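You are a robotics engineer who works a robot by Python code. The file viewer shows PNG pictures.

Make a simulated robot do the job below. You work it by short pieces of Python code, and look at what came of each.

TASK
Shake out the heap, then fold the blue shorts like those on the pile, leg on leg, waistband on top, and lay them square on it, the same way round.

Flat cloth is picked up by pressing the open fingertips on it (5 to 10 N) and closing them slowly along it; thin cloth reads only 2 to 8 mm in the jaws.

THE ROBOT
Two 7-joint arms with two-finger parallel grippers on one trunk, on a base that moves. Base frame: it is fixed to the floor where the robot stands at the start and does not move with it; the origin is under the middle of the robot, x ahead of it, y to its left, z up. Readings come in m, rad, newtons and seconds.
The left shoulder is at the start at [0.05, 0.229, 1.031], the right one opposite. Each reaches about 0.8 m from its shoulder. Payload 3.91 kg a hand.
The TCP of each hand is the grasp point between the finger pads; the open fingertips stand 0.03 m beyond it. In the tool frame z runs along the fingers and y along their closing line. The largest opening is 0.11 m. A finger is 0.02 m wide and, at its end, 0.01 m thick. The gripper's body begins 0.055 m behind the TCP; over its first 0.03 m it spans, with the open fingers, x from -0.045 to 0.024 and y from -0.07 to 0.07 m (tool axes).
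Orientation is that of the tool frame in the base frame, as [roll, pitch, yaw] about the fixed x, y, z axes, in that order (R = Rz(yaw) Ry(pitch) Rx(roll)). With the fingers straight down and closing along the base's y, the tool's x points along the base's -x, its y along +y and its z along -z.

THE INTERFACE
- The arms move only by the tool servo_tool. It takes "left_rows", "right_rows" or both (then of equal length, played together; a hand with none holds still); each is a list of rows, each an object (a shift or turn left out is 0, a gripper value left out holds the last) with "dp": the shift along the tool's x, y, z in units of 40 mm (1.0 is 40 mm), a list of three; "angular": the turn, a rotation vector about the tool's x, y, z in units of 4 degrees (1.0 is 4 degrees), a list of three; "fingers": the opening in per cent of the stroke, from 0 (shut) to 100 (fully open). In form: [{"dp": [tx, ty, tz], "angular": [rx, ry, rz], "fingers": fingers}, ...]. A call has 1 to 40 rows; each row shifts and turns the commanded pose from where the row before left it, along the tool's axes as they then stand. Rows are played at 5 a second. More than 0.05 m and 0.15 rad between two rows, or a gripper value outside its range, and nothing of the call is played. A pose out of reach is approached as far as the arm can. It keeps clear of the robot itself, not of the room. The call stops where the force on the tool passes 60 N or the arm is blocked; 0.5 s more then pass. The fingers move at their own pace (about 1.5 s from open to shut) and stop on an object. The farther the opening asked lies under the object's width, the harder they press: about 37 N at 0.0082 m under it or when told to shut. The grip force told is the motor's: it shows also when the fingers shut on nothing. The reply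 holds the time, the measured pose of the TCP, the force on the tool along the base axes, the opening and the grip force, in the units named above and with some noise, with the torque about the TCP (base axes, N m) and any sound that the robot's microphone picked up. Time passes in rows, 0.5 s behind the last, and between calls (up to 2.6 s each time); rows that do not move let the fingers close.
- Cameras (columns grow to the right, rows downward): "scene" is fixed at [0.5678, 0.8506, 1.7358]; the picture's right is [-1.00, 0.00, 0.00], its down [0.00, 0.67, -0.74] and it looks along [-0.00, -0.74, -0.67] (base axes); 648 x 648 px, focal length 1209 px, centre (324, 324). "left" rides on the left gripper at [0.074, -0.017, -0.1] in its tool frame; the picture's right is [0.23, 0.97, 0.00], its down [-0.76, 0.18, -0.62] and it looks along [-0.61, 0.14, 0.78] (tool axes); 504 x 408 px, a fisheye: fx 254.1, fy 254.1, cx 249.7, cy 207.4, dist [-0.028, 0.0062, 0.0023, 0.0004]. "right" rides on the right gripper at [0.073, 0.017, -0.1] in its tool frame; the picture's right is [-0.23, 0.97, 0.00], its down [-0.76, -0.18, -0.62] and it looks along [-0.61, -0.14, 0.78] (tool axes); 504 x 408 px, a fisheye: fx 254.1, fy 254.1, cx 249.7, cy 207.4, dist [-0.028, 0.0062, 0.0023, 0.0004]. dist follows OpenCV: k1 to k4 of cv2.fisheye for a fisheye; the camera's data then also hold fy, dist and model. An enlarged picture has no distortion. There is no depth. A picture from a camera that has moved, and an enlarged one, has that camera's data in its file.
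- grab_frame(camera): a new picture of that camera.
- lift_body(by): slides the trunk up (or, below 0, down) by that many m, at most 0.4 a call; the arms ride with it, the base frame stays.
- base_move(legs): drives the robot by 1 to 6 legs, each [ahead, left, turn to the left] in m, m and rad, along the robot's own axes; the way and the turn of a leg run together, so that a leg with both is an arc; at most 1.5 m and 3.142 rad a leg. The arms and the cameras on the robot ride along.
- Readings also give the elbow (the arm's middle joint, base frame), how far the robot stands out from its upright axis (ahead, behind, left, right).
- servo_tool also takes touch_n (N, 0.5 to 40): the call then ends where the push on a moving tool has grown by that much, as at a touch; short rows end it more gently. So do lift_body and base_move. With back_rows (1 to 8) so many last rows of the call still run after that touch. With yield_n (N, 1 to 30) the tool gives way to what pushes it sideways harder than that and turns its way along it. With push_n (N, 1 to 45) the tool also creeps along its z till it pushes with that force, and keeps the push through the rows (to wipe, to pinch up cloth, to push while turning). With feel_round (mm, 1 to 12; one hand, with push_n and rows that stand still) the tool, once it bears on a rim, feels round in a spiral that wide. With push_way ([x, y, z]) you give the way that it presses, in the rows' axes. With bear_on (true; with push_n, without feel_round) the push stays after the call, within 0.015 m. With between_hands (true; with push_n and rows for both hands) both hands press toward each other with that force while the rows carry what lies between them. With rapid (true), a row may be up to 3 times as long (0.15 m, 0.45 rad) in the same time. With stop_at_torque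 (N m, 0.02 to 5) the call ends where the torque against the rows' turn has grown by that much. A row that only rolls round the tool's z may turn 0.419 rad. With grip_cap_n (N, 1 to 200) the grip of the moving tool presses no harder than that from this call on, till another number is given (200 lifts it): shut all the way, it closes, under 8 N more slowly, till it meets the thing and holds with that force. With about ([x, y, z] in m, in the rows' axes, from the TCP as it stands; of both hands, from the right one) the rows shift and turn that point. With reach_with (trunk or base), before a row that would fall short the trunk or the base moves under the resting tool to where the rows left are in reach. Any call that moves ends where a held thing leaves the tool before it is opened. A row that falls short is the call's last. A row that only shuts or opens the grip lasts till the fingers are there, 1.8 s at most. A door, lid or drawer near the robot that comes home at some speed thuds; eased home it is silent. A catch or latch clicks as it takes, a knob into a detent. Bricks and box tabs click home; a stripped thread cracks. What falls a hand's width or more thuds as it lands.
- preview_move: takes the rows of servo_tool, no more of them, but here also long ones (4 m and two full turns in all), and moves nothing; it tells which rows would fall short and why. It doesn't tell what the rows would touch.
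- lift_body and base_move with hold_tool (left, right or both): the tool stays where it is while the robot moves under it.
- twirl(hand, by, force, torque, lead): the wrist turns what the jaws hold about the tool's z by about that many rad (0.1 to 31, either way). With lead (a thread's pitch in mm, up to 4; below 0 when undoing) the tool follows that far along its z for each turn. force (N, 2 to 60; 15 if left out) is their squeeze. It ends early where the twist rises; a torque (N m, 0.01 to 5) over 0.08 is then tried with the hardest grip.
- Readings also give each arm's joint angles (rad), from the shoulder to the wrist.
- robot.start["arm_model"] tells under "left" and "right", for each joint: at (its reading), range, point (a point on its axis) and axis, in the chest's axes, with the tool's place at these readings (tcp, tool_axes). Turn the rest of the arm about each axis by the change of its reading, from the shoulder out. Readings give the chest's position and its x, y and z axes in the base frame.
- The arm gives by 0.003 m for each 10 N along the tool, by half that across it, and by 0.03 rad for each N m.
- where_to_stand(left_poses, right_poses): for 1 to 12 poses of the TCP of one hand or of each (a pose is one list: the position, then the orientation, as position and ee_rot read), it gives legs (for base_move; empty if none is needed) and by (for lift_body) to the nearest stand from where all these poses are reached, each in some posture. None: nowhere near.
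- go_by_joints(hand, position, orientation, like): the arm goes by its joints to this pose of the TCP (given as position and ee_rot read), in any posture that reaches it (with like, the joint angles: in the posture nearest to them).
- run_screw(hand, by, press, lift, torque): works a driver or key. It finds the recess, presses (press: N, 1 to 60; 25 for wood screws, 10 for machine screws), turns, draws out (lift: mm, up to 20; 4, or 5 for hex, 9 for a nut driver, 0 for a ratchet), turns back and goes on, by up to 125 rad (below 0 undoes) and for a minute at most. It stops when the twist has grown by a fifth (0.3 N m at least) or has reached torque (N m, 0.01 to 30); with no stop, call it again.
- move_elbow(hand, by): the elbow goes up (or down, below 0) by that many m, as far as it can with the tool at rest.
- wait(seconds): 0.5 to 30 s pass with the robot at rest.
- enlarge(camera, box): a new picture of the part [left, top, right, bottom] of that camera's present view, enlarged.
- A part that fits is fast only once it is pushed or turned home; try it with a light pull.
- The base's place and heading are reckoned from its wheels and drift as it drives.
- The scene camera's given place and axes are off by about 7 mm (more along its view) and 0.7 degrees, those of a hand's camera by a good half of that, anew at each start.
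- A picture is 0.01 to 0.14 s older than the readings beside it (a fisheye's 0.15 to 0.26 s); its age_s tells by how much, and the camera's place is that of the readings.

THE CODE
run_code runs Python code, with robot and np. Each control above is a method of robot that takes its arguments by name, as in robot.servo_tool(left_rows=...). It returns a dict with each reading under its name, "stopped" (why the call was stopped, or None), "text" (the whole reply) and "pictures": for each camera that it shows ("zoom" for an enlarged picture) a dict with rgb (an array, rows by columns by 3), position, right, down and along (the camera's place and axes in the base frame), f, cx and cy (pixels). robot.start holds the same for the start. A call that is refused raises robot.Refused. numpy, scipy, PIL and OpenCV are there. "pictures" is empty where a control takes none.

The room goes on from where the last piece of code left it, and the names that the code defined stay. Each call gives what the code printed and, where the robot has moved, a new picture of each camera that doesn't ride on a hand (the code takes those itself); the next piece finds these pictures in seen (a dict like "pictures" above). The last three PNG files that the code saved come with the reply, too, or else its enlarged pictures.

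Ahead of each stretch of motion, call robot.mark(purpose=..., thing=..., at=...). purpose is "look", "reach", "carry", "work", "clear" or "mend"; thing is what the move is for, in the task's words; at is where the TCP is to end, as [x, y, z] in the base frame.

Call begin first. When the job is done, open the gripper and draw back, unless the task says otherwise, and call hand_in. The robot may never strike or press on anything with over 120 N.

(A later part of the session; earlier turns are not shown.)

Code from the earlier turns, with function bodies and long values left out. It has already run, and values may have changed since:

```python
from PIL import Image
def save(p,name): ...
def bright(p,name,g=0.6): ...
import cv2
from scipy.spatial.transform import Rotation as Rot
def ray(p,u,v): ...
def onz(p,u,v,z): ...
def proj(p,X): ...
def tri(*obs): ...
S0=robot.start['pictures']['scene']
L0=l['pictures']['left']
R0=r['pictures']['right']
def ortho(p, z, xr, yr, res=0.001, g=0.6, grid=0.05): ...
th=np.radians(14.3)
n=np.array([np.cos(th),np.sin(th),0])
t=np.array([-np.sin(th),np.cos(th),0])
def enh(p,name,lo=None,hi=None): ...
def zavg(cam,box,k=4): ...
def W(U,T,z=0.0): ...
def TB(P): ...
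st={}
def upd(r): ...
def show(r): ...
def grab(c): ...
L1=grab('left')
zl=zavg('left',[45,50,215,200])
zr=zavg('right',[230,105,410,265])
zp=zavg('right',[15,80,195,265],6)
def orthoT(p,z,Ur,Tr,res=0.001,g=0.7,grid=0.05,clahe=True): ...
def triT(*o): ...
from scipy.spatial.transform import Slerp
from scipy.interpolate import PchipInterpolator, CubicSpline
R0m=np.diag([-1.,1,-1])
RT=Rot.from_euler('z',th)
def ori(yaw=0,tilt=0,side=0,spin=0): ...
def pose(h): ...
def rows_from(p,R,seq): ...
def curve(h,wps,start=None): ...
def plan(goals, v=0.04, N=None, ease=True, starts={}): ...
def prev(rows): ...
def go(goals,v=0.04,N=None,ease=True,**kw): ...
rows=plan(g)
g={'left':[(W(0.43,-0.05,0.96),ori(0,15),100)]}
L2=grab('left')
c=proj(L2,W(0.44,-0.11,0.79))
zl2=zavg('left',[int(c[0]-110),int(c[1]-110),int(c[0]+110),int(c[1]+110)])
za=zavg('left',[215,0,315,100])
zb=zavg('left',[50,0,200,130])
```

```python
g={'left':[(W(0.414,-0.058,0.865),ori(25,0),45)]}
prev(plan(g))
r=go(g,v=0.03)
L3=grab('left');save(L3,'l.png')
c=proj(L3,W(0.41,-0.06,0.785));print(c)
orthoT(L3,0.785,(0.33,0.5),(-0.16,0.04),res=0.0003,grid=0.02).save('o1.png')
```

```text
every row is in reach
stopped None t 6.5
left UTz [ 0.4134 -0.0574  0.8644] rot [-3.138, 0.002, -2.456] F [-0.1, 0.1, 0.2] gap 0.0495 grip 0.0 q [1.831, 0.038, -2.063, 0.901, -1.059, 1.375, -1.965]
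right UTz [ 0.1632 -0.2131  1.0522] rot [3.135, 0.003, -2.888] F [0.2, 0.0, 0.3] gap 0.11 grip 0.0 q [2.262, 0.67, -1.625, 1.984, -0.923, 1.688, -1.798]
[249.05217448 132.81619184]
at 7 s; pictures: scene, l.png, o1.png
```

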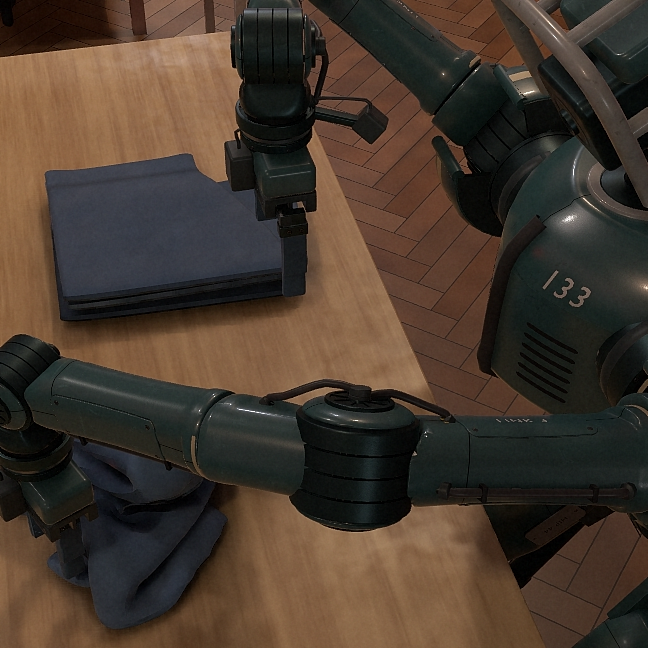

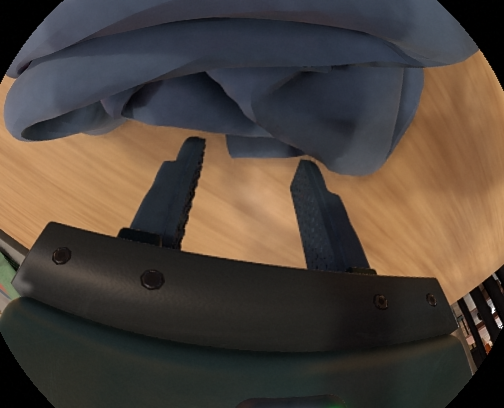

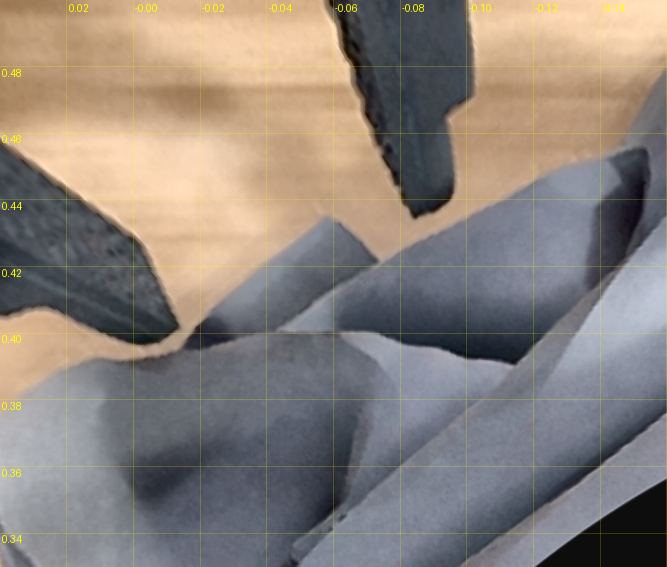

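```python
zc=zavg('left',[200,90,320,200]);enh(zc,'z1.png')
print('C3',triT((za,177,366),(L3,231.5,157.5)))
ob=[]
for z in (0.78,0.79,0.80,0.81,0.82):
    print(z,TB(onz(za,177,366,z)).round(4),TB(onz(L3,231.5,157.5,z)).round(4),TB(onz(S0,47.5,563,z)).round(4),TB(onz(zavg('left',[125,80,225,190],1) if False else L1,150,181,z)).round(4))
print('lobe cross',triT((za,228,243),(L3,273,138)))
print('peak',triT((L2,160,62),(L3,124,115)))
orthoT(L2,0.80,(0.33,0.5),(-0.16,0.04),res=0.0003,grid=0.02).save('o1.png')
orthoT(L3,0.80,(0.33,0.5),(-0.16,0.04),res=0.0003,grid=0.02).save('o2.png')
```

```text
C3 (array([ 0.4208, -0.0645,  0.8127]), array([0.0017, 0.0017]))
0.78 [ 0.4316 -0.0635  0.78  ] [ 0.4375 -0.0566  0.78  ] [ 0.4362 -0.0657  0.78  ] [ 0.4466 -0.0812  0.78  ]
0.79 [ 0.4277 -0.0637  0.79  ] [ 0.433  -0.0591  0.79  ] [ 0.4353 -0.0579  0.79  ] [ 0.4393 -0.078   0.79  ]
0.8 [ 0.4239 -0.0638  0.8   ] [ 0.4284 -0.0616  0.8   ] [ 0.4344 -0.05    0.8   ] [ 0.432  -0.0748  0.8   ]
0.81 [ 0.4201 -0.064   0.81  ] [ 0.4239 -0.0642  0.81  ] [ 0.4335 -0.0422  0.81  ] [ 0.4247 -0.0716  0.81  ]
0.82 [ 0.4162 -0.0642  0.82  ] [ 0.4193 -0.0667  0.82  ] [ 0.4327 -0.0343  0.82  ] [ 0.4174 -0.0684  0.82  ]
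lobe cross (array([ 0.3872, -0.0586,  0.8312]), array([0.0022, 0.0022]))
peak (array([ 0.4076, -0.1281,  0.8668]), array([0.0012, 0.0012]))
at 7 s; pictures: z1.png, o1.png, o2.png
```

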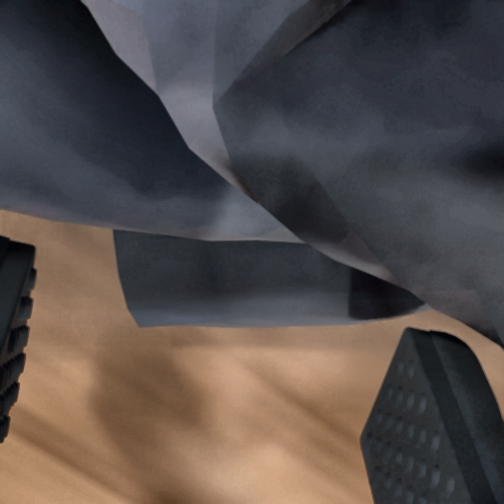

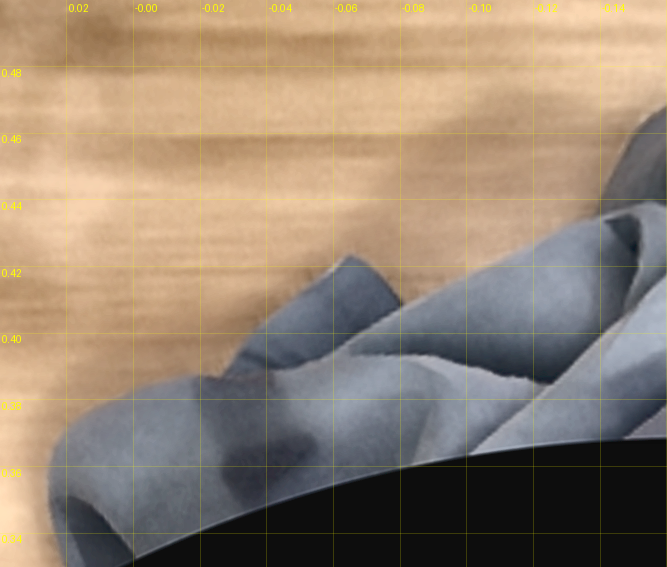

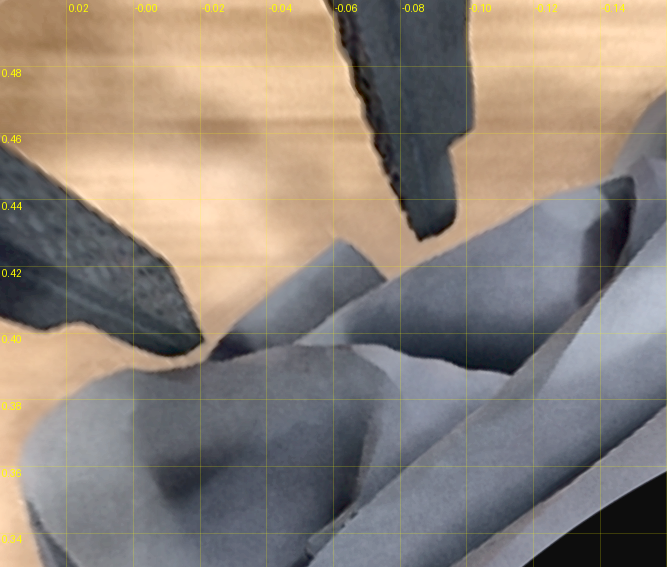

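```python
def toolpt(pos,rpy,v): return np.array(pos)+Rot.from_euler('xyz',rpy).apply(v)
obsS=[(toolpt([0.3847,0.1642,1.0987],[3.14,0,-3.133],[0,0.065,0.03]),(563,447)),
(toolpt([0.586,0.2227,1.0987],[3.14,0,-2.878],[0,0.065,0.03]),(311,505)),
(toolpt([0.6056,-0.0654,1.052],[3.135,0.003,-2.888],[0,0.065,0.03]),(294,296)),
(toolpt(W(0.4303,-0.0505,0.9599),[3.138,0.262,-2.89],[0,0.065,0.03]),(18,551.5))]
for X,uv in obsS: print(proj(S0,X).round(1),uv)
def orthoraw(p,z,Ur,Tr,res):
    us=np.arange(Ur[1],Ur[0],-res); ts=np.arange(Tr[1],Tr[0],-res)
    U,T=np.meshgrid(us,ts,indexing='ij')
    P=(0.408+U)[...,None]*n+T[...,None]*t+np.array([0,0,z])
    uv=proj(p,P).astype(np.float32)
    im=cv2.remap(np.asarray(p['rgb']).astype(np.float32),uv[...,0],uv[...,1],cv2.INTER_LINEAR)
    return im
def hp(im):
    g=np.log(im.mean(-1)+5);return cv2.GaussianBlur(g,(0,0),1.5)-cv2.GaussianBlur(g,(0,0),8)
for (a,b,Ur,Tr) in [(L1,L2,(0.45,0.6),(0.0,0.08)),(L1,L2,(0.36,0.46),(0.05,0.2)),(L2,L3,(0.48,0.56),(-0.05,0.0)),(L0,L1,(0.1,0.3),(0.05,0.25))]:
    out=[]
    for z in np.arange(0.76,0.82,0.004):
        A=hp(orthoraw(a,z,Ur,Tr,0.001));B=hp(orthoraw(b,z,Ur,Tr,0.001))
        out.append((round(z,3),round(np.corrcoef(A.ravel(),B.ravel())[0,1],2)))
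    print([(float(x),float(y)) for x,y in out])
```

```text
[568.3 422.4] (563, 447)
[322.2 480. ] (311, 505)
[300.5 271.9] (294, 296)
[ 25.5 530.2] (18, 551.5)
[(0.76, -0.26), (0.764, -0.25), (0.768, -0.22), (0.772, -0.18), (0.776, -0.11), (0.78, -0.05), (0.784, 0.03), (0.788, 0.11), (0.792, 0.22), (0.796, 0.28), (0.8, 0.3), (0.804, 0.47), (0.808, 0.55), (0.812, 0.57), (0.816, -0.01)]
[(0.76, -0.05), (0.764, -0.13), (0.768, -0.23), (0.772, -0.35), (0.776, -0.41), (0.78, -0.39), (0.784, -0.37), (0.788, -0.33), (0.792, -0.24), (0.796, -0.15), (0.8, -0.06), (0.804, 0.21), (0.808, 0.54), (0.812, 0.77), (0.816, 0.85)]
[(0.76, -0.03), (0.764, -0.03), (0.768, -0.04), (0.772, -0.07), (0.776, -0.1), (0.78, -0.09), (0.784, -0.08), (0.788, -0.07), (0.792, 0.02), (0.796, 0.05), (0.8, 0.06), (0.804, 0.07), (0.808, 0.06), (0.812, 0.05), (0.816, 0.04)]
[(0.76, 0.08), (0.764, 0.09), (0.768, 0.03), (0.772, -0.05), (0.776, -0.1), (0.78, -0.11), (0.784, -0.1), (0.788, -0.08), (0.792, -0.06), (0.796, -0.03), (0.8, 0.0), (0.804, 0.08), (0.808, 0.16), (0.812, 0.21), (0.816, 0.15)]
at 7 s; pictures: none, as the robot has not moved
```

```python
from scipy.optimize import least_squares
def adj(p,x):
    q=dict(p);Rr=Rot.from_rotvec(x[3:6])
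    q['position']=np.array(p['position'])+x[:3]
    for k in('right','down','along'): q[k]=Rr.apply(p[k])
    return q
def fitS():
    def f(x):
        q=adj(S0,x)
        return np.r_[np.concatenate([(proj(q,X)-np.array(uv))/3.0 for X,uv in obsS]),x[:3]/0.008,x[3:]/0.012]
    s=least_squares(f,np.zeros(6));print(s.x.round(4),(s.fun[:-6]*3).round(1));return s.x
xS=fitS()
def SC(p): return adj(p,xS)
Sc=SC(S0)
print('C3',triT((za,177,366),(L3,231.5,157.5),(Sc,47.5,563)))
print('wb far',triT((Sc,45.5,171.5),(zp,281,431)))
print('wb near',triT((Sc,191,153.5),(zp,153,313)))
print('hem1',triT((Sc,276,175.5),(zp,113,200)))
print('hem2',triT((Sc,292,181),(zp,107,172)))
print('fold near',triT((Sc,298,265),(zp,326,160)))
print('fold far',triT((Sc,63,296),(zp,462,403)))
print('heap c2',triT((Sc,203,408),(zr,48,193),(zl,150,186)))
print('heap c1',triT((Sc,227,520),(zr,284,141),(zl,364,239)))
print('corner',triT((Sc,270,27),(R0,42,272)),triT((L0,441,99),(L1,464,49)))
for (a,b,Ur,Tr) in [(L1,L2,(0.45,0.6),(0.0,0.08)),(L1,L2,(0.36,0.46),(0.05,0.2)),(L2,L3,(0.38,0.44),(0.03,0.1)),(L0,L1,(0.1,0.3),(0.05,0.25))]:
    out=[]
    for z in np.arange(0.80,0.83,0.002):
        A=hp(orthoraw(a,z,Ur,Tr,0.001));B=hp(orthoraw(b,z,Ur,Tr,0.001))
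        out.append((round(z,3),round(np.corrcoef(A.ravel(),B.ravel())[0,1],2)))
    print([(float(x),float(y)) for x,y in out])
```

```text
[-0.0041 -0.0037  0.0039 -0.0137  0.004   0.0018] [-2.1  0.3  3.  -0.5  0.4 -1.7 -1.   1.2]
C3 (array([ 0.4225, -0.0645,  0.8107]), array([0.0026, 0.0009, 0.0017]))
wb far (array([ 0.3739, -0.669 ,  0.8464]), array([0.0001, 0.0001]))
wb near (array([ 0.1854, -0.6534,  0.8519]), array([0.0018, 0.0018]))
hem1 (array([ 0.091 , -0.5653,  0.8632]), array([0.0004, 0.0004]))
hem2 (array([ 0.0741, -0.5494,  0.863 ]), array([0.0008, 0.0008]))
fold near (array([ 0.1031, -0.3958,  0.8523]), array([0.0008, 0.0008]))
fold far (array([ 0.3746, -0.4113,  0.8487]), array([0.0016, 0.0016]))
heap c2 (array([ 0.2452, -0.2318,  0.8184]), array([0.0054, 0.0032, 0.0068]))
heap c1 (array([ 0.2477, -0.0839,  0.8068]), array([0.0045, 0.0049, 0.0072]))
corner (array([-0.0088, -1.0698,  0.7938]), array([0.0043, 0.0043])) (array([-0.0144,  0.4224,  0.8077]), array([0.0001, 0.0001]))
[(0.8, 0.3), (0.802, 0.39), (0.804, 0.47), (0.806, 0.52), (0.808, 0.55), (0.81, 0.57), (0.812, 0.57), (0.814, 0.28), (0.816, -0.01), (0.818, -0.07), (0.82, 0.08), (0.822, 0.18), (0.824, 0.16), (0.826, 0.14), (0.828, 0.13)]
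[(0.8, -0.06), (0.802, 0.05), (0.804, 0.21), (0.806, 0.38), (0.808, 0.54), (0.81, 0.67), (0.812, 0.77), (0.814, 0.83), (0.816, 0.85), (0.818, 0.82), (0.82, 0.76), (0.822, 0.67), (0.824, 0.55), (0.826, 0.42), (0.828, 0.3)]
[(0.8, -0.18), (0.802, -0.19), (0.804, -0.2), (0.806, -0.2), (0.808, -0.19), (0.81, -0.17), (0.812, -0.15), (0.814, -0.14), (0.816, -0.13), (0.818, -0.12), (0.82, -0.11), (0.822, -0.09), (0.824, -0.06), (0.826, -0.04), (0.828, -0.04)]
[(0.8, 0.0), (0.802, 0.04), (0.804, 0.08), (0.806, 0.12), (0.808, 0.16), (0.81, 0.19), (0.812, 0.21), (0.814, 0.19), (0.816, 0.15), (0.818, 0.1), (0.82, 0.05), (0.822, 0.01), (0.824, -0.02), (0.826, -0.04), (0.828, -0.05)]
at 7 s; pictures: none, as the robot has not moved
```

```python
g={'left':[(W(0.402,-0.058,0.85),ori(25,0),41),(W(0.402,-0.058,0.832),ori(25,0),41)]}
r=go(g,v=0.006,ease=False,touch_n=4)
def pinch(hs,f0,N=10,push=7):
    rows=[{'fingers':float(f)} for f in np.linspace(f0,0,N+1)[1:]]+[{'fingers':0.0}]*2
    r=robot.servo_tool(**{h+'_rows':rows for h in hs},push_n=push);show(r);return r
if r['stopped']:
    r=pinch(['left'],41)
L4=grab('left');save(L4,'l.png')
```

```text
stopped stopped in row 7 (left hand): the force on the tool changed by as much as was asked; the commanded pose now lies on the row's line, as far along as the tool got t 8.8
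left UTz [ 0.4031 -0.0577  0.8376] rot [3.136, -0.004, -2.456] F [0.1, 0.3, 2.1] gap 0.0455 grip 0.1 q [1.819, 0.049, -2.112, 0.969, -1.049, 1.309, -1.932]
right UTz [ 0.163  -0.213   1.0521] rot [3.135, 0.003, -2.888] F [0.1, 0.0, 0.1] gap 0.11 grip 0.0 q [2.262, 0.67, -1.625, 1.983, -0.922, 1.688, -1.799]
time: 8.8
left_position: [0.8002, 0.1444, 0.8376]
left_ee_rot: [3.136, -0.004, -2.456]
left_contact_force: [0.1, 0.3, 2.1]
left_moment: [0.07, -0.02, -0.01]
left_finger_gap: 0.0455
left_finger_force: 0.1
left_joint angles: [1.819, 0.049, -2.112, 0.969, -1.049, 1.309, -1.932]
left_elbow: [0.54, 0.2761, 1.097]
right_position: [0.6059, -0.0654, 1.0521]
right_ee_rot: [3.135, 0.003, -2.888]
right_contact_force: [0.1, 0.0, 0.1]
right_moment: [-0.02, 0.01, 0.0]
right_finger_gap: 0.11
right_finger_force: 0.0
right_joint angles: [2.262, 0.67, -1.625, 1.983, -0.922, 1.688, -1.799]
right_elbow: [0.5969, -0.363, 1.1931]
left joints allow a turn about the tool's z of: [1.047, -5.061]
trunk travel left (down, up): [-0.251, 0.252]
robot x, y, heading: [0.255, -0.0335, 0.254]
stands out: [0.62, 0.3, 0.3, 0.46]
chest position: [0.2554, -0.033, 1.0307]
chest axes: [[0.9676, 0.2526, 0.0002], [-0.2526, 0.9676, 0.0], [-0.0002, 0.0, 1.0]]
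stopped in row 7 (left hand): the force on the tool changed by as much as was asked; the commanded pose now lies on the row's line, as far along as the tool got
stopped None t 12.2
left UTz [ 0.4022 -0.0583  0.8391] rot [-3.136, -0.002, -2.459] F [-0.4, -0.4, 7.3] gap 0.0044 grip 36.9 q [1.822, 0.056, -2.107, 0.983, -1.052, 1.302, -1.929]
right UTz [ 0.1625 -0.2131  1.0524] rot [3.135, 0.003, -2.888] F [-0.1, -0.1, 0.2] gap 0.11 grip 0.1 q [2.262, 0.67, -1.625, 1.983, -0.922, 1.688, -1.799]
at 12 s; pictures: scene, l.png
```

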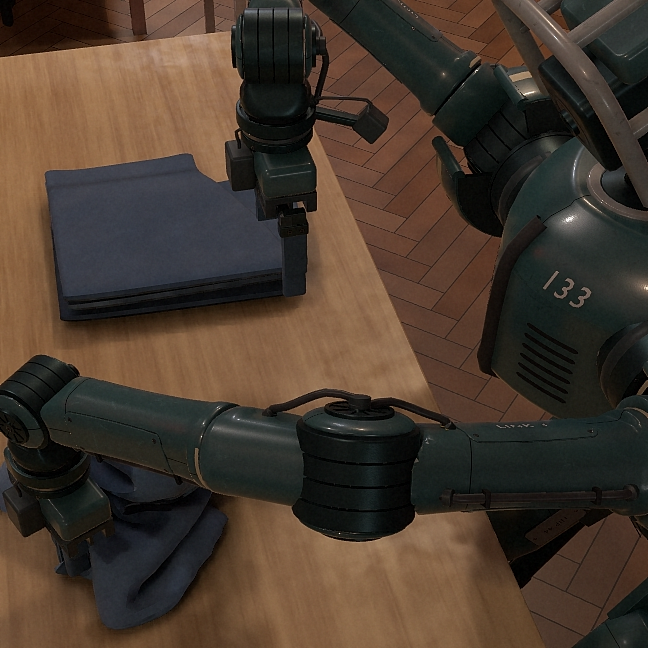

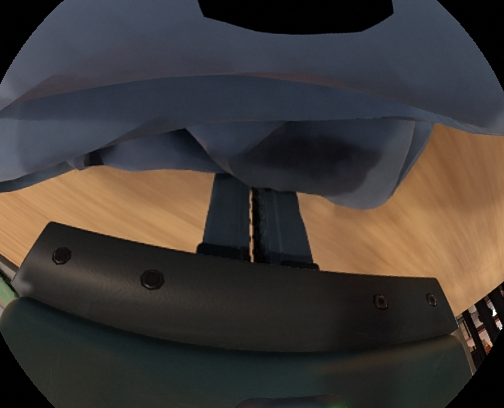

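```python
ZT=0.807
g={'left':[(W(0.40,-0.05,0.96),ori(20,10),0),(W(0.33,-0.06,1.2),ori(5,40),0),(W(0.30,-0.07,1.44),ori(-10,65),0)],
   'right':[(W(0.12,-0.26,1.06),ori(10,15),80),(W(0.09,-0.31,1.07),ori(25,35),80),(W(0.09,-0.32,1.08),ori(40,55),80)]}
rows=plan(g);print(len(rows['left_rows']));prev(rows)
```

```text
18
every row is in reach
at 12 s; pictures: scene
```

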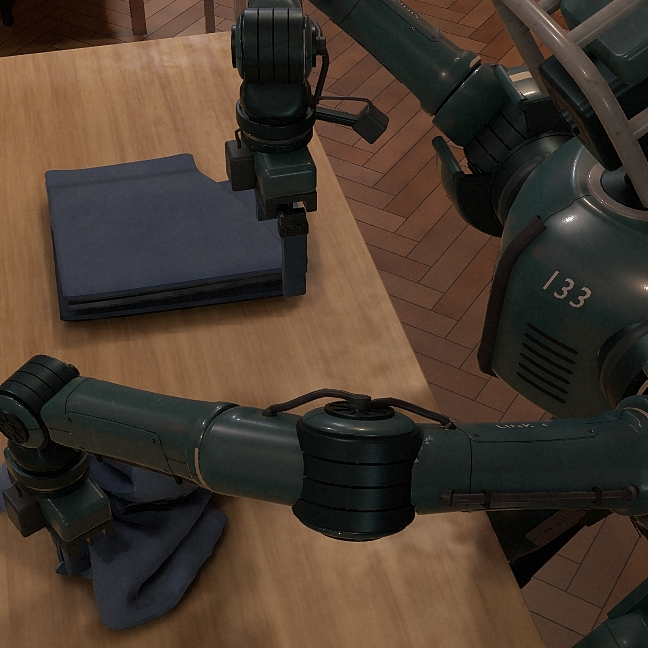

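```python
g={'left':[(W(0.40,-0.05,0.96),ori(20,10),0),(W(0.34,-0.05,1.2),ori(5,40),0),(W(0.30,-0.06,1.45),ori(-10,65),0)],
   'right':[(W(0.15,-0.28,1.06),ori(10,15),80),(W(0.14,-0.35,1.08),ori(30,35),80),(W(0.15,-0.37,1.10),ori(50,55),80)]}
rows=plan(g);p_=prev(rows)
if 'every row' in p_['text']:
    robot.mark(purpose='work',thing='blue shorts (lift out of the heap)',at=W(0.30,-0.06,1.45).tolist())
    r=go(g)
    L5=grab('left');R5=grab('right');save(L5,'l.png');save(R5,'r.png')
```

```text
right hand would fall short: row 16 (row 16: joint 7 at its end (1 is at the shoulder); short by 0.004 m and 0.07 rad; another posture of the arm reaches the last pose; with reach_with the robot looks for a place from which the rows are in reach)
at 12 s; pictures: scene
```

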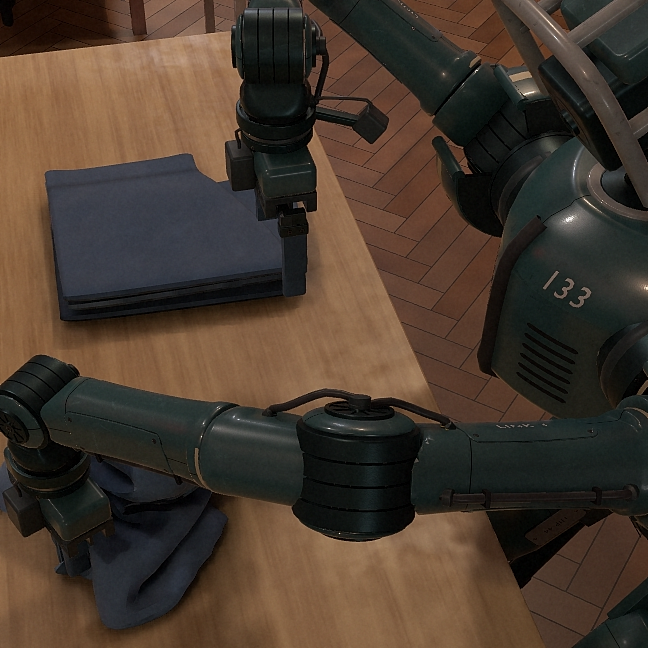

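```python
AM=robot.start['arm_model']
def fk(h,q,full=False):
    m=AM[h];Rm=np.eye(3);tv=np.zeros(3);pts=[];axs=[]
    for i in range(7):
        a=np.array(m['axis'][i]);a=a/np.linalg.norm(a);p=np.array(m['point'][i])
        pts.append(Rm@p+tv);axs.append(Rm@a)
        Ri=Rot.from_rotvec(a*(q[i]-m['at'][i])).as_matrix()
        tv=Rm@(p-Ri@p)+tv;Rm=Rm@Ri
    P=Rm@np.array(m['tcp'])+tv;Rt=Rm@np.array(m['tool_axes']).T
    return (P,Rt,np.array(pts),np.array(axs)) if full else (P,Rt)
def chest(base=None):
    if base is None: return np.array(st['chest position']),np.array(st['chest axes']).T
    U,T,hd,z=base
    return W(U,T,z),Rot.from_euler('z',th+np.radians(hd)).as_matrix()
def ik(h,P,Q,q0,base=None,it=60):
    c,Rc=chest(base);Pl=Rc.T@(P-c);Rl=Rc.T@Q.as_matrix();q=np.array(q0,float);rg=np.array(AM[h]['range'])
    for _ in range(it):
        p,Rt,pts,axs=fk(h,q,True)
        e=np.r_[Pl-p,0.3*Rot.from_matrix(Rl@Rt.T).as_rotvec()]
        J=np.vstack([np.cross(axs,p-pts).T,0.3*axs.T])
        Ji=J.T@np.linalg.inv(J@J.T+1e-4*np.eye(6))
        m=0.35;gq=np.clip(rg[:,0]+m-q,0,None)-np.clip(q-rg[:,1]+m,0,None)
        dq=Ji@e+(np.eye(7)-Ji@J)@gq*0.3
        q=np.clip(q+dq*min(1,0.3/max(abs(dq).max(),1e-9)),rg[:,0]+0.02,rg[:,1]-0.02)
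        if np.linalg.norm(e)<3e-4 and abs(dq).max()<3e-3: break
    p,Rt,pts,axs=fk(h,q,True)
    return q,np.linalg.norm(e),TB(c+Rc@pts[3])
def track(h,wps,q0=None,base=None,start=None,pr=True):
    q=np.array(q0 if q0 is not None else st[h+'_joint angles']);p,R=start or pose(h)
    for w in wps:
        for s in np.linspace(0,1,7)[1:]:
            q,e,el=ik(h,p+(w[0]-p)*s,Slerp([0,1],Rot.concatenate([R,w[1]]))(s),q,base,it=15 if s<1 else 50)
        p,R=w[0],w[1]
        if pr: print(h,TB(p).round(2),'q',q.round(2),'err %.3f'%e,'elbow',el.round(2))
    return q
for h in('left','right'):
    c,Rc=chest();P,Rt=fk(h,st[h+'_joint angles']);print(c+Rc@P-st[h+'_position'])
track('left',g['left']);track('right',g['right'])
for sp in(-90,90):
    track('right',[(W(0.15,-0.33,1.08),ori(30,35,0,sp/2)),(W(0.15,-0.33,1.10),ori(50,80,0,sp))])
print(Rot.from_euler('z',0).as_matrix()[0],[TB(ori(50,80,0,sp).apply([1,0,0])+n*0.408).round(2) for sp in(-90,0,90)])
```

```text
[-0.00022694  0.00022516 -0.00050236]
[ 1.78650219e-04 -4.88690273e-05 -3.65962861e-04]
left [ 0.4  -0.05  0.96] q [ 2.07  0.1  -2.07  1.11 -1.09  1.38 -1.94] err 0.000 elbow [0.16 0.15 1.17]
left [ 0.34 -0.05  1.2 ] q [ 2.57  0.21 -1.94  1.35 -1.24  1.4  -2.04] err 0.000 elbow [0.05 0.18 1.28]
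left [ 0.3  -0.06  1.45] q [ 2.68  0.08 -1.57  0.75 -1.46  1.46 -2.56] err 0.000 elbow [0.02 0.14 1.31]
right [ 0.15 -0.28  1.06] q [ 2.35  0.97 -1.59  2.22 -1.07  1.68 -2.02] err 0.000 elbow [ 0.02 -0.57  1.17]
right [ 0.14 -0.35  1.08] q [ 2.36  1.44 -1.46  2.34 -1.13  1.57 -2.62] err 0.000 elbow [-0.08 -0.63  1.08]
right [ 0.15 -0.37  1.1 ] q [ 2.71  1.71 -1.87  2.27 -0.98  1.32 -2.98] err 0.069 elbow [-0.12 -0.63  1.01]
right [ 0.15 -0.33  1.08] q [ 2.39  1.36 -1.52  2.34 -1.15  1.51 -1.78] err 0.000 elbow [-0.06 -0.62  1.09]
right [ 0.15 -0.33  1.1 ] q [ 2.3   1.9  -1.67  2.49 -0.95  0.73 -1.79] err 0.000 elbow [-0.18 -0.62  0.97]
right [ 0.15 -0.33  1.08] q [ 1.38  1.08 -0.35  2.34 -1.3   1.92 -2.98] err 0.066 elbow [ 0.04 -0.59  1.02]
right [ 0.15 -0.33  1.1 ] q [ 0.8   0.36  0.63  2.49 -1.51  1.97 -2.98] err 0.460 elbow [ 0.1  -0.44  0.84]
[1. 0. 0.] [array([-0.77,  0.64, -0.  ]), array([-0.11, -0.13, -0.98]), array([ 0.77, -0.64, -0.  ])]
at 12 s; pictures: none, as the robot has not moved
```

```python
g={'left':[(W(0.40,-0.05,0.96),ori(20,10),0),(W(0.36,-0.06,1.2),ori(5,40),0),(W(0.33,-0.08,1.45),ori(-10,70),0)],
   'right':[(W(0.15,-0.26,1.06),ori(3,15),80),(W(0.16,-0.31,1.08),ori(8,35),80),(W(0.17,-0.34,1.10),ori(15,55),80)]}
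track('left',g['left']);track('right',g['right'])
rows=plan(g);p_=prev(rows)
if 'every row' in p_['text']:
    robot.mark(purpose='work',thing='blue shorts (lift out of the heap)',at=W(0.33,-0.08,1.45).tolist())
    r=go(g)
    L5=grab('left');R5=grab('right');save(L5,'l.png');save(R5,'r.png')
```

```text
left [ 0.4  -0.05  0.96] q [ 2.07  0.1  -2.07  1.11 -1.09  1.38 -1.94] err 0.000 elbow [0.16 0.15 1.17]
left [ 0.36 -0.06  1.2 ] q [ 2.53  0.16 -1.95  1.24 -1.24  1.39 -2.08] err 0.000 elbow [0.06 0.16 1.28]
left [ 0.33 -0.08  1.45] q [ 2.68  0.02 -1.72  0.71 -1.39  1.29 -2.55] err 0.000 elbow [0.02 0.12 1.31]
right [ 0.15 -0.26  1.06] q [ 2.36  0.88 -1.6   2.2  -1.07  1.66 -1.84] err 0.000 elbow [ 0.03 -0.55  1.18]
right [ 0.16 -0.31  1.08] q [ 2.42  1.16 -1.53  2.37 -1.29  1.61 -2.02] err 0.000 elbow [-0.02 -0.6   1.14]
right [ 0.17 -0.34  1.1 ] q [ 2.41  1.45 -1.49  2.49 -1.49  1.39 -2.26] err 0.001 elbow [-0.08 -0.63  1.07]
every row is in reach
stopped None t 16.2
left UTz [ 0.3322 -0.0832  1.4469] rot [3.126, 1.213, -3.077] F [0.4, 0.5, -2.8] gap 0.0042 grip 37.1 q [2.688, 0.01, -1.752, 0.7, -1.36, 1.281, -2.548]
right UTz [ 0.1709 -0.3393  1.0998] rot [3.135, 0.958, -2.639] F [-0.5, -0.1, 0.0] gap 0.088 grip 0.1 q [2.372, 1.452, -1.456, 2.496, -1.494, 1.389, -2.253]
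at 17 s; pictures: scene, l.png, r.png
```

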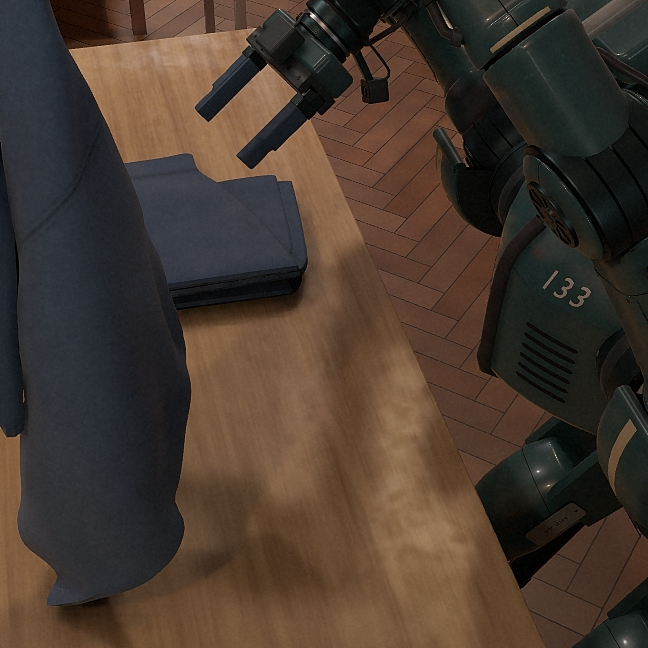

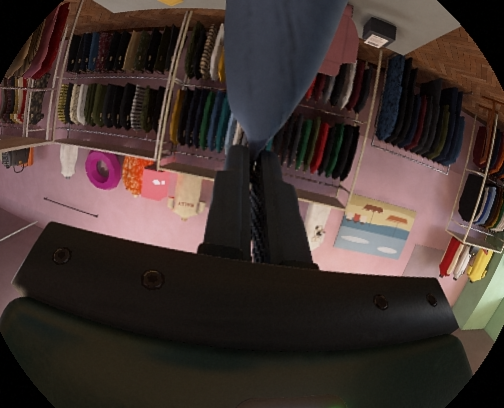

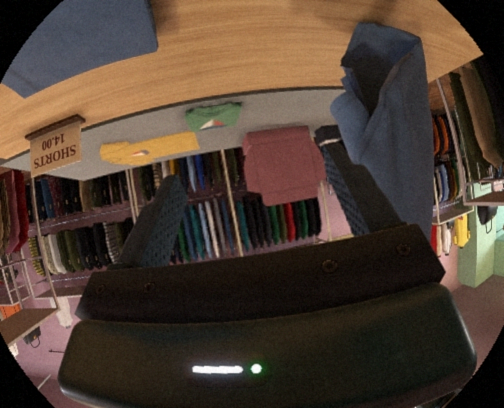

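```python
def rot180(p,name,clip=3.0):
    enh(p,name);Image.open(name).rotate(180).save(name)
za=zavg('right',[290,10,480,240],8);rot180(za,'z1.png')
zb=zavg('scene',[0,0,324,324],3);enh(zb,'z2.png')
zc=zavg('scene',[0,324,324,648],3);enh(zc,'z3.png')
S5=SC(seen['scene'])
```

```text
at 22 s; pictures: z1.png, z2.png, z3.png
```

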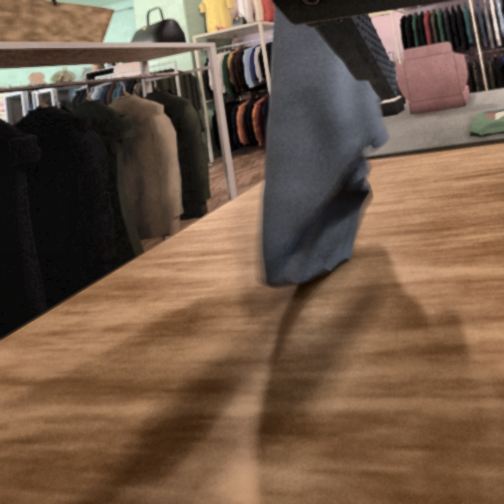

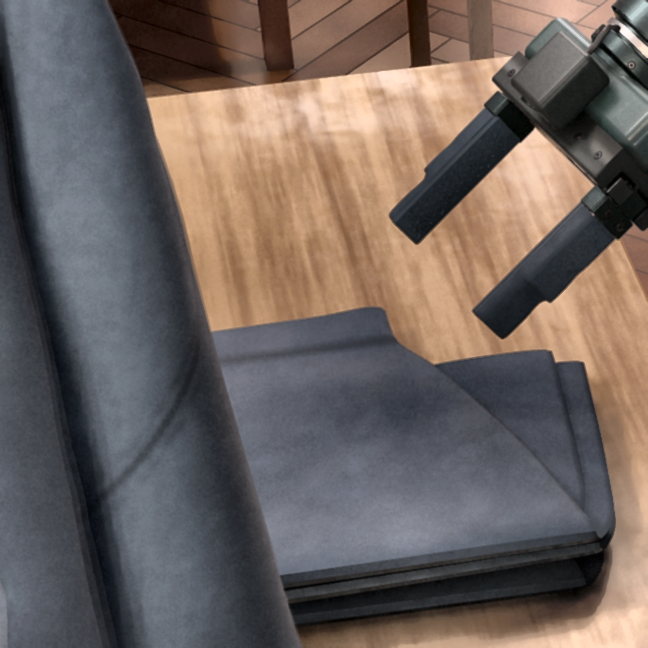

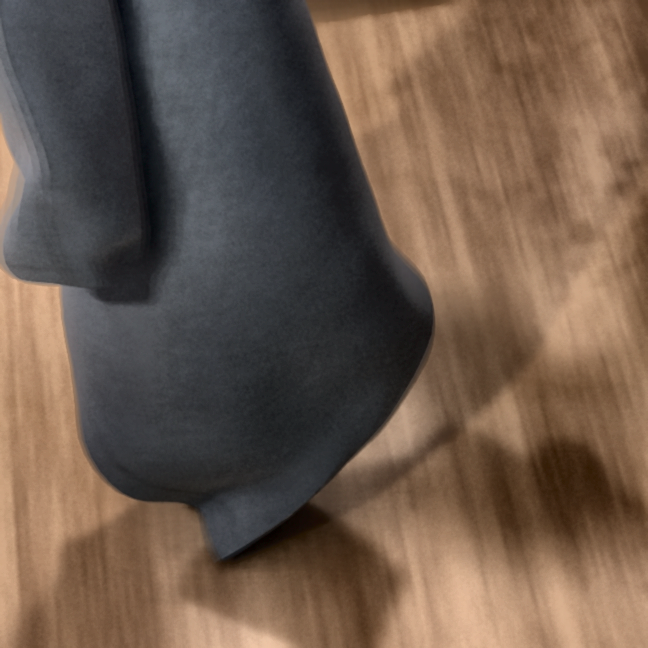

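```python
S5=SC(grab('scene'));bright(S5,'s.png',0.6)
za=zavg('right',[300,10,460,240],1);rot180(za,'z1.png')
L5=grab('left');R5=grab('right')
zb=zavg('left',[170,0,360,190],1);rot180(zb,'z2.png')
```

```text
at 23 s; pictures: s.png, z1.png, z2.png
```

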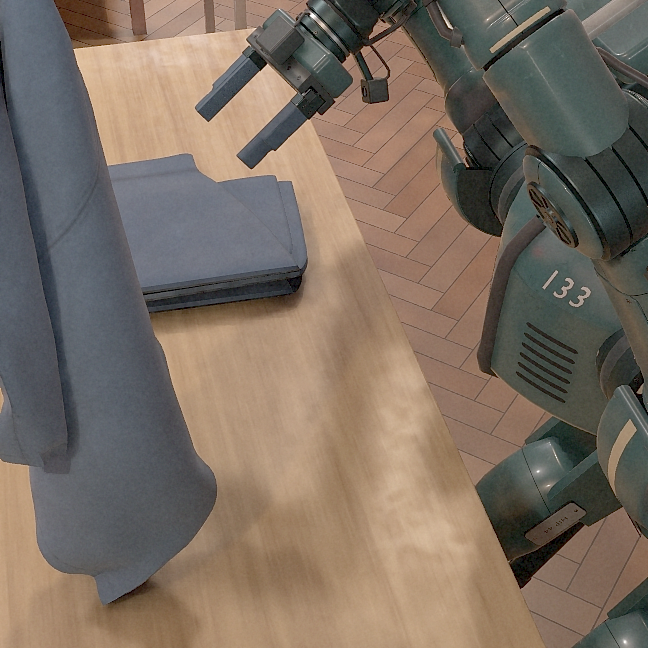

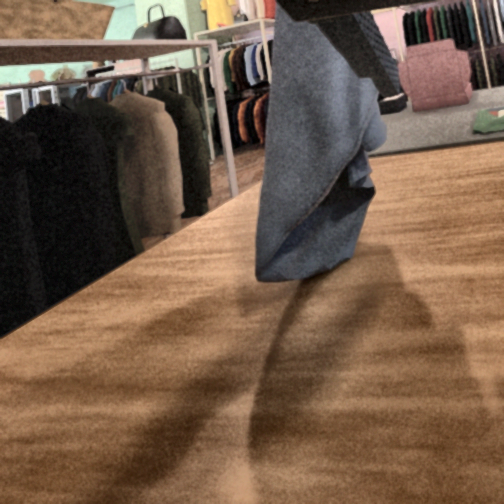

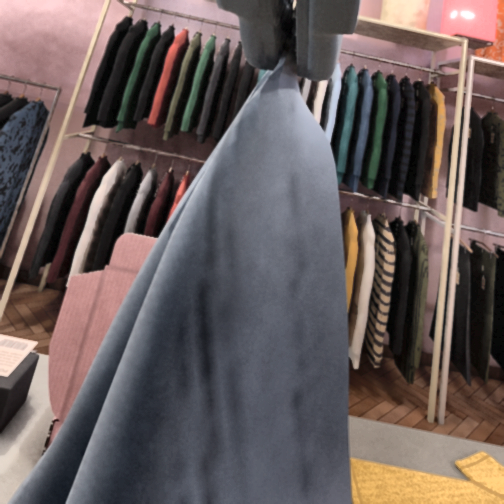

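```python
r=robot.wait(seconds=3);show(r)
S5=SC(grab('scene'));bright(S5,'s.png',0.6)
R5=grab('right');bright(R5,'r.png',0.7)
ax=np.array(st['left_position'])+pose('left')[1].apply([0,0,0.025])
print(TB(ax))
def nearaxis(p,u,v,ax=ax):
    o,d=ray(p,u,v);s=((ax-o)[:2]@d[:2])/(d[:2]@d[:2]);return TB(o+s*d).round(3)
for uv in[(48,248),(100,165),(60,470),(105,603),(215,490),(162,345),(130,230)]: print('S',uv,nearaxis(S5,*uv))
for uv in[(332,105),(345,75),(362,22),(420,38),(400,215)]: print('R',uv,nearaxis(R5,*uv))
print(TB(R5['position']))
za=zavg('right',[320,10,440,130],3);rot180(za,'z1.png')
```

```text
stopped None t 25.7
left UTz [ 0.3326 -0.0835  1.4463] rot [3.127, 1.213, -3.073] F [0.6, 0.4, -2.8] gap 0.0042 grip 37.5 q [2.686, 0.01, -1.752, 0.703, -1.36, 1.281, -2.545]
right UTz [ 0.171  -0.3393  1.0996] rot [3.135, 0.956, -2.639] F [-0.5, -0.2, 0.0] gap 0.088 grip 0.0 q [2.372, 1.452, -1.456, 2.496, -1.494, 1.389, -2.253]
[ 0.35571571 -0.08737556  1.43754566]
S (48, 248) [ 0.371 -0.087  1.162]
S (100, 165) [ 0.323 -0.086  1.231]
S (60, 470) [ 0.396 -0.085  0.914]
S (105, 603) [ 0.38  -0.086  0.703]
S (215, 490) [ 0.259 -0.076  0.857]
S (162, 345) [ 0.293 -0.083  1.046]
S (130, 230) [ 0.307 -0.085  1.169]
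R (332, 105) [ 0.394 -0.153  0.979]
R (345, 75) [ 0.379 -0.121  0.931]
R (362, 22) [ 0.34  -0.071  0.838]
R (420, 38) [ 0.268 -0.028  0.908]
R (400, 215) [ 0.357 -0.089  1.168]
[ 0.04619403 -0.35457162  1.0977    ]
at 26 s; pictures: scene, s.png, r.png, z1.png
```

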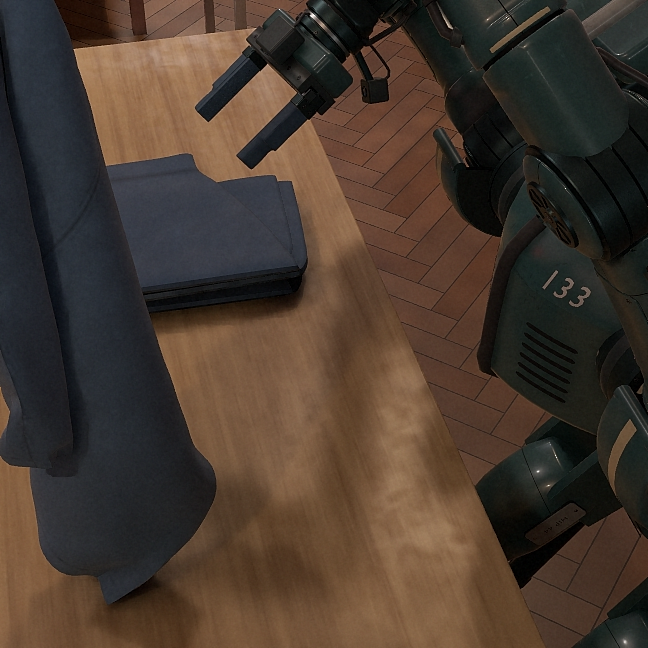

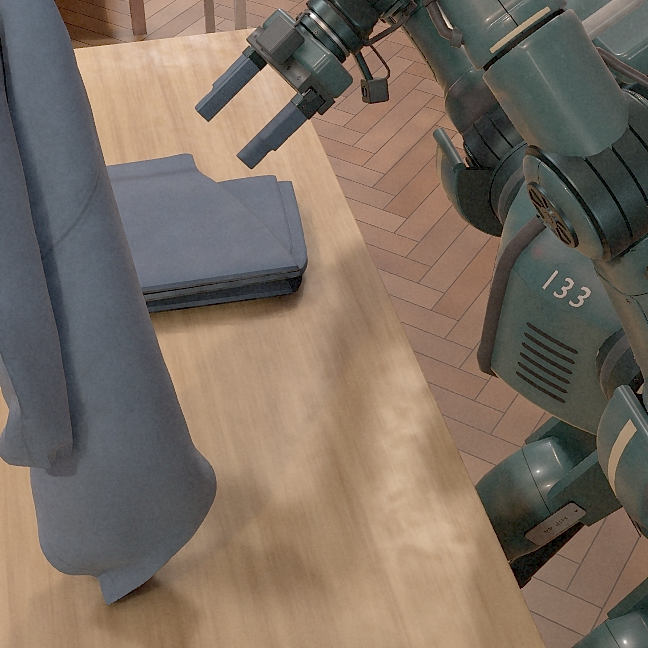

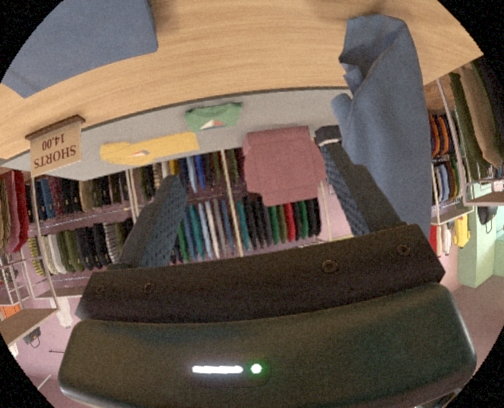

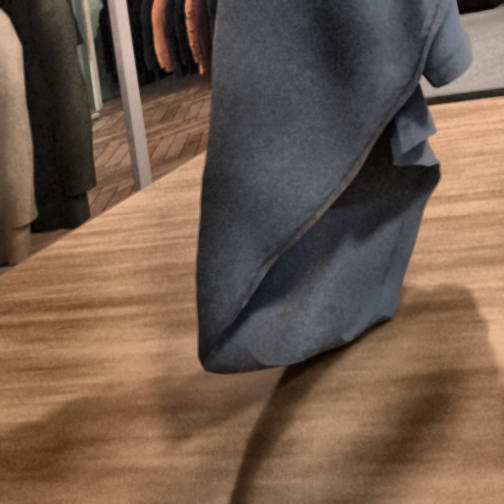

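```python
g={'right':[(W(0.21,-0.36,1.09),ori(35,65,0,-70)),(W(0.26,-0.37,1.08),ori(55,78,0,-130)),(W(0.30,-0.36,1.07),ori(72,88,0,-180))]}
track('right',g['right'])
def plan2(goals,v=0.04,wmax=0.147,vmax=0.049,N=None,starts={}):
    C={h:curve(h,w,starts.get(h)) for h,w in goals.items()}
    d=np.max([c[3] for c in C.values()],0);s=np.r_[0,np.cumsum(d)]
    N=N or 4
    while True:
        w=np.ones(N);w[0]=w[-1]=0.35;w[1]=w[-2]=0.75
        ss=np.clip(np.cumsum(w)/w.sum()*s[-1],0,s[-1]);out={};ok=True
        for h,(P,Q,F,_) in C.items():
            pp=PchipInterpolator(s,np.array(P))(ss);qq=Slerp(s,Rot.concatenate(Q))(ss)
            ff=[F[max(1,min(np.searchsorted(s,x-1e-9),len(s)-1))] for x in ss]
            out[h+'_rows']=rows_from(P[0],Q[0],[(pp[i],qq[i],ff[i]) for i in range(N)])
            for r_ in out[h+'_rows']:
                if np.linalg.norm(r_['dp'])*0.04>v or np.radians(np.linalg.norm(r_['angular'])*4)>wmax: ok=False
        if ok: return out
        N+=1
rows=plan2(g,0.045,0.147);print(len(rows['right_rows']));p_=prev(rows)
if 'every row' in p_['text']:
    robot.mark(purpose='reach',thing='second waistband corner of the blue shorts',at=W(0.37,-0.16,1.03).tolist())
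    r=robot.servo_tool(**rows);show(r)
    R6=grab('right');bright(R6,'r.png',0.7)
```

```text
right [ 0.21 -0.36  1.09] q [ 2.23  1.68 -1.59  2.36 -1.34  0.94 -1.71] err 0.000 elbow [-0.13 -0.63  1.02]
right [ 0.26 -0.37  1.08] q [ 2.11  1.62 -1.79  2.07 -0.64  0.7  -1.64] err 0.000 elbow [-0.11 -0.63  1.03]
right [ 0.3  -0.36  1.07] q [ 1.98  1.4  -1.89  1.75 -0.02  0.91 -1.46] err 0.000 elbow [-0.05 -0.63  1.05]
23
every row is in reach
stopped None t 31.0
left UTz [ 0.3326 -0.0835  1.4463] rot [3.127, 1.213, -3.073] F [0.5, 0.4, -2.5] gap 0.0042 grip 36.5 q [2.688, 0.009, -1.758, 0.698, -1.354, 1.279, -2.548]
right UTz [ 0.2997 -0.3602  1.0703] rot [3.039, -1.534, 1.612] F [-0.5, 0.0, 0.5] gap 0.088 grip 0.1 q [1.974, 1.395, -1.881, 1.749, -0.019, 0.915, -1.454]
at 31 s; pictures: scene, r.png
```

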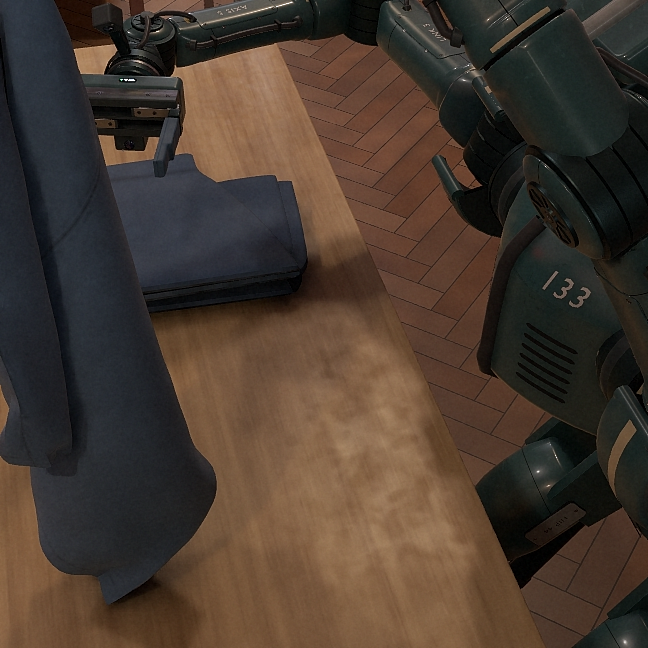

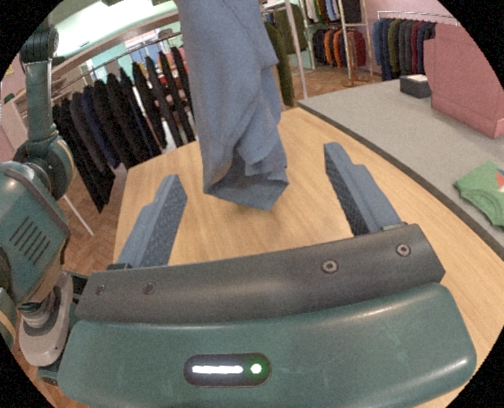

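```python
z6a=zavg('right',[140,0,350,215],5);enh(z6a,'z1.png')
z6b=zavg('right',[195,20,305,130],6);enh(z6b,'z2.png')
z6c=zavg('right',[195,105,305,215],6);enh(z6c,'z3.png')
for uv in[(277,60),(245,85),(250,160),(270,208),(205,190),(288,183),(240,0)]: print('R',uv,nearaxis(R6,*uv))
```

```text
R (277, 60) [ 0.427 -0.117  1.095]
R (245, 85) [ 0.378 -0.093  1.065]
R (250, 160) [ 0.357 -0.088  0.937]
R (270, 208) [ 0.371 -0.091  0.822]
R (205, 190) [ 0.268 -0.092  0.915]
R (288, 183) [ 0.41  -0.107  0.876]
R (240, 0) [ 0.4   -0.102  1.194]
at 31 s; pictures: z1.png, z2.png, z3.png
```

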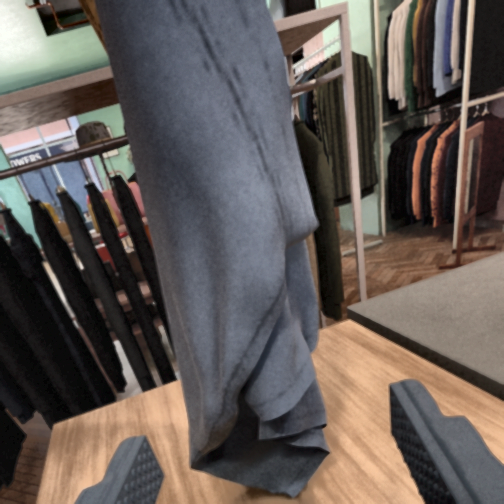

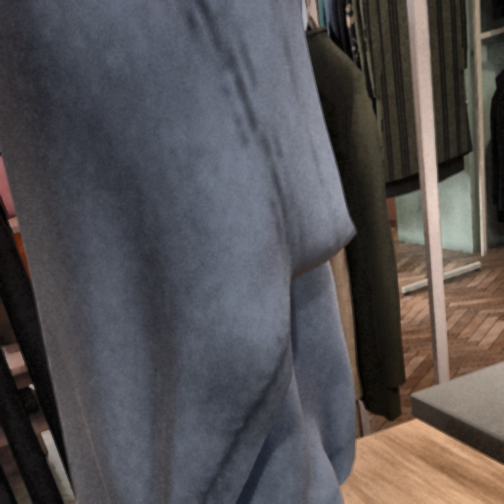

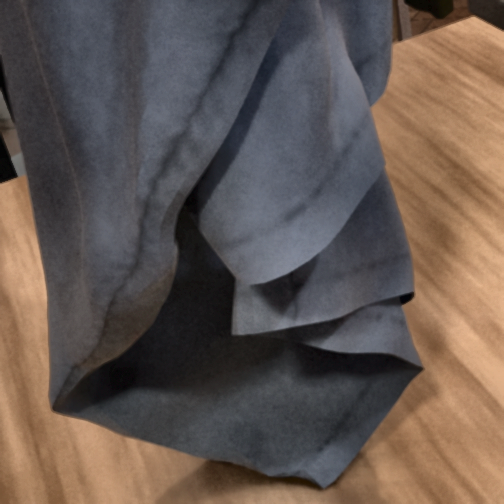

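```python
g={'right':[(W(0.39,-0.29,1.075),ori(92,88,0,-180))]}
track('right',g['right'])
rows=plan2(g,0.03,0.1);print(len(rows['right_rows']));p_=prev(rows)
if 'every row' in p_['text']:
    r=robot.servo_tool(**rows);show(r)
    R7=grab('right');bright(R7,'r.png',0.7)
    z7a=zavg('right',[130,0,340,210],5);enh(z7a,'z1.png')
```

```text
right [ 0.39 -0.29  1.08] q [ 1.81  0.83 -1.84  1.11  0.15  1.34 -1.57] err 0.000 elbow [ 0.1  -0.54  1.08]
6
every row is in reach
stopped None t 32.6
left UTz [ 0.3327 -0.0835  1.4463] rot [3.127, 1.213, -3.073] F [0.5, 0.2, -2.5] gap 0.0042 grip 37.3 q [2.688, 0.009, -1.758, 0.698, -1.354, 1.279, -2.548]
right UTz [ 0.3904 -0.2893  1.0755] rot [3.056, -1.532, 1.941] F [-0.7, 0.2, 0.8] gap 0.088 grip 0.0 q [1.819, 0.829, -1.843, 1.108, 0.15, 1.344, -1.569]
at 33 s; pictures: scene, r.png, z1.png
```

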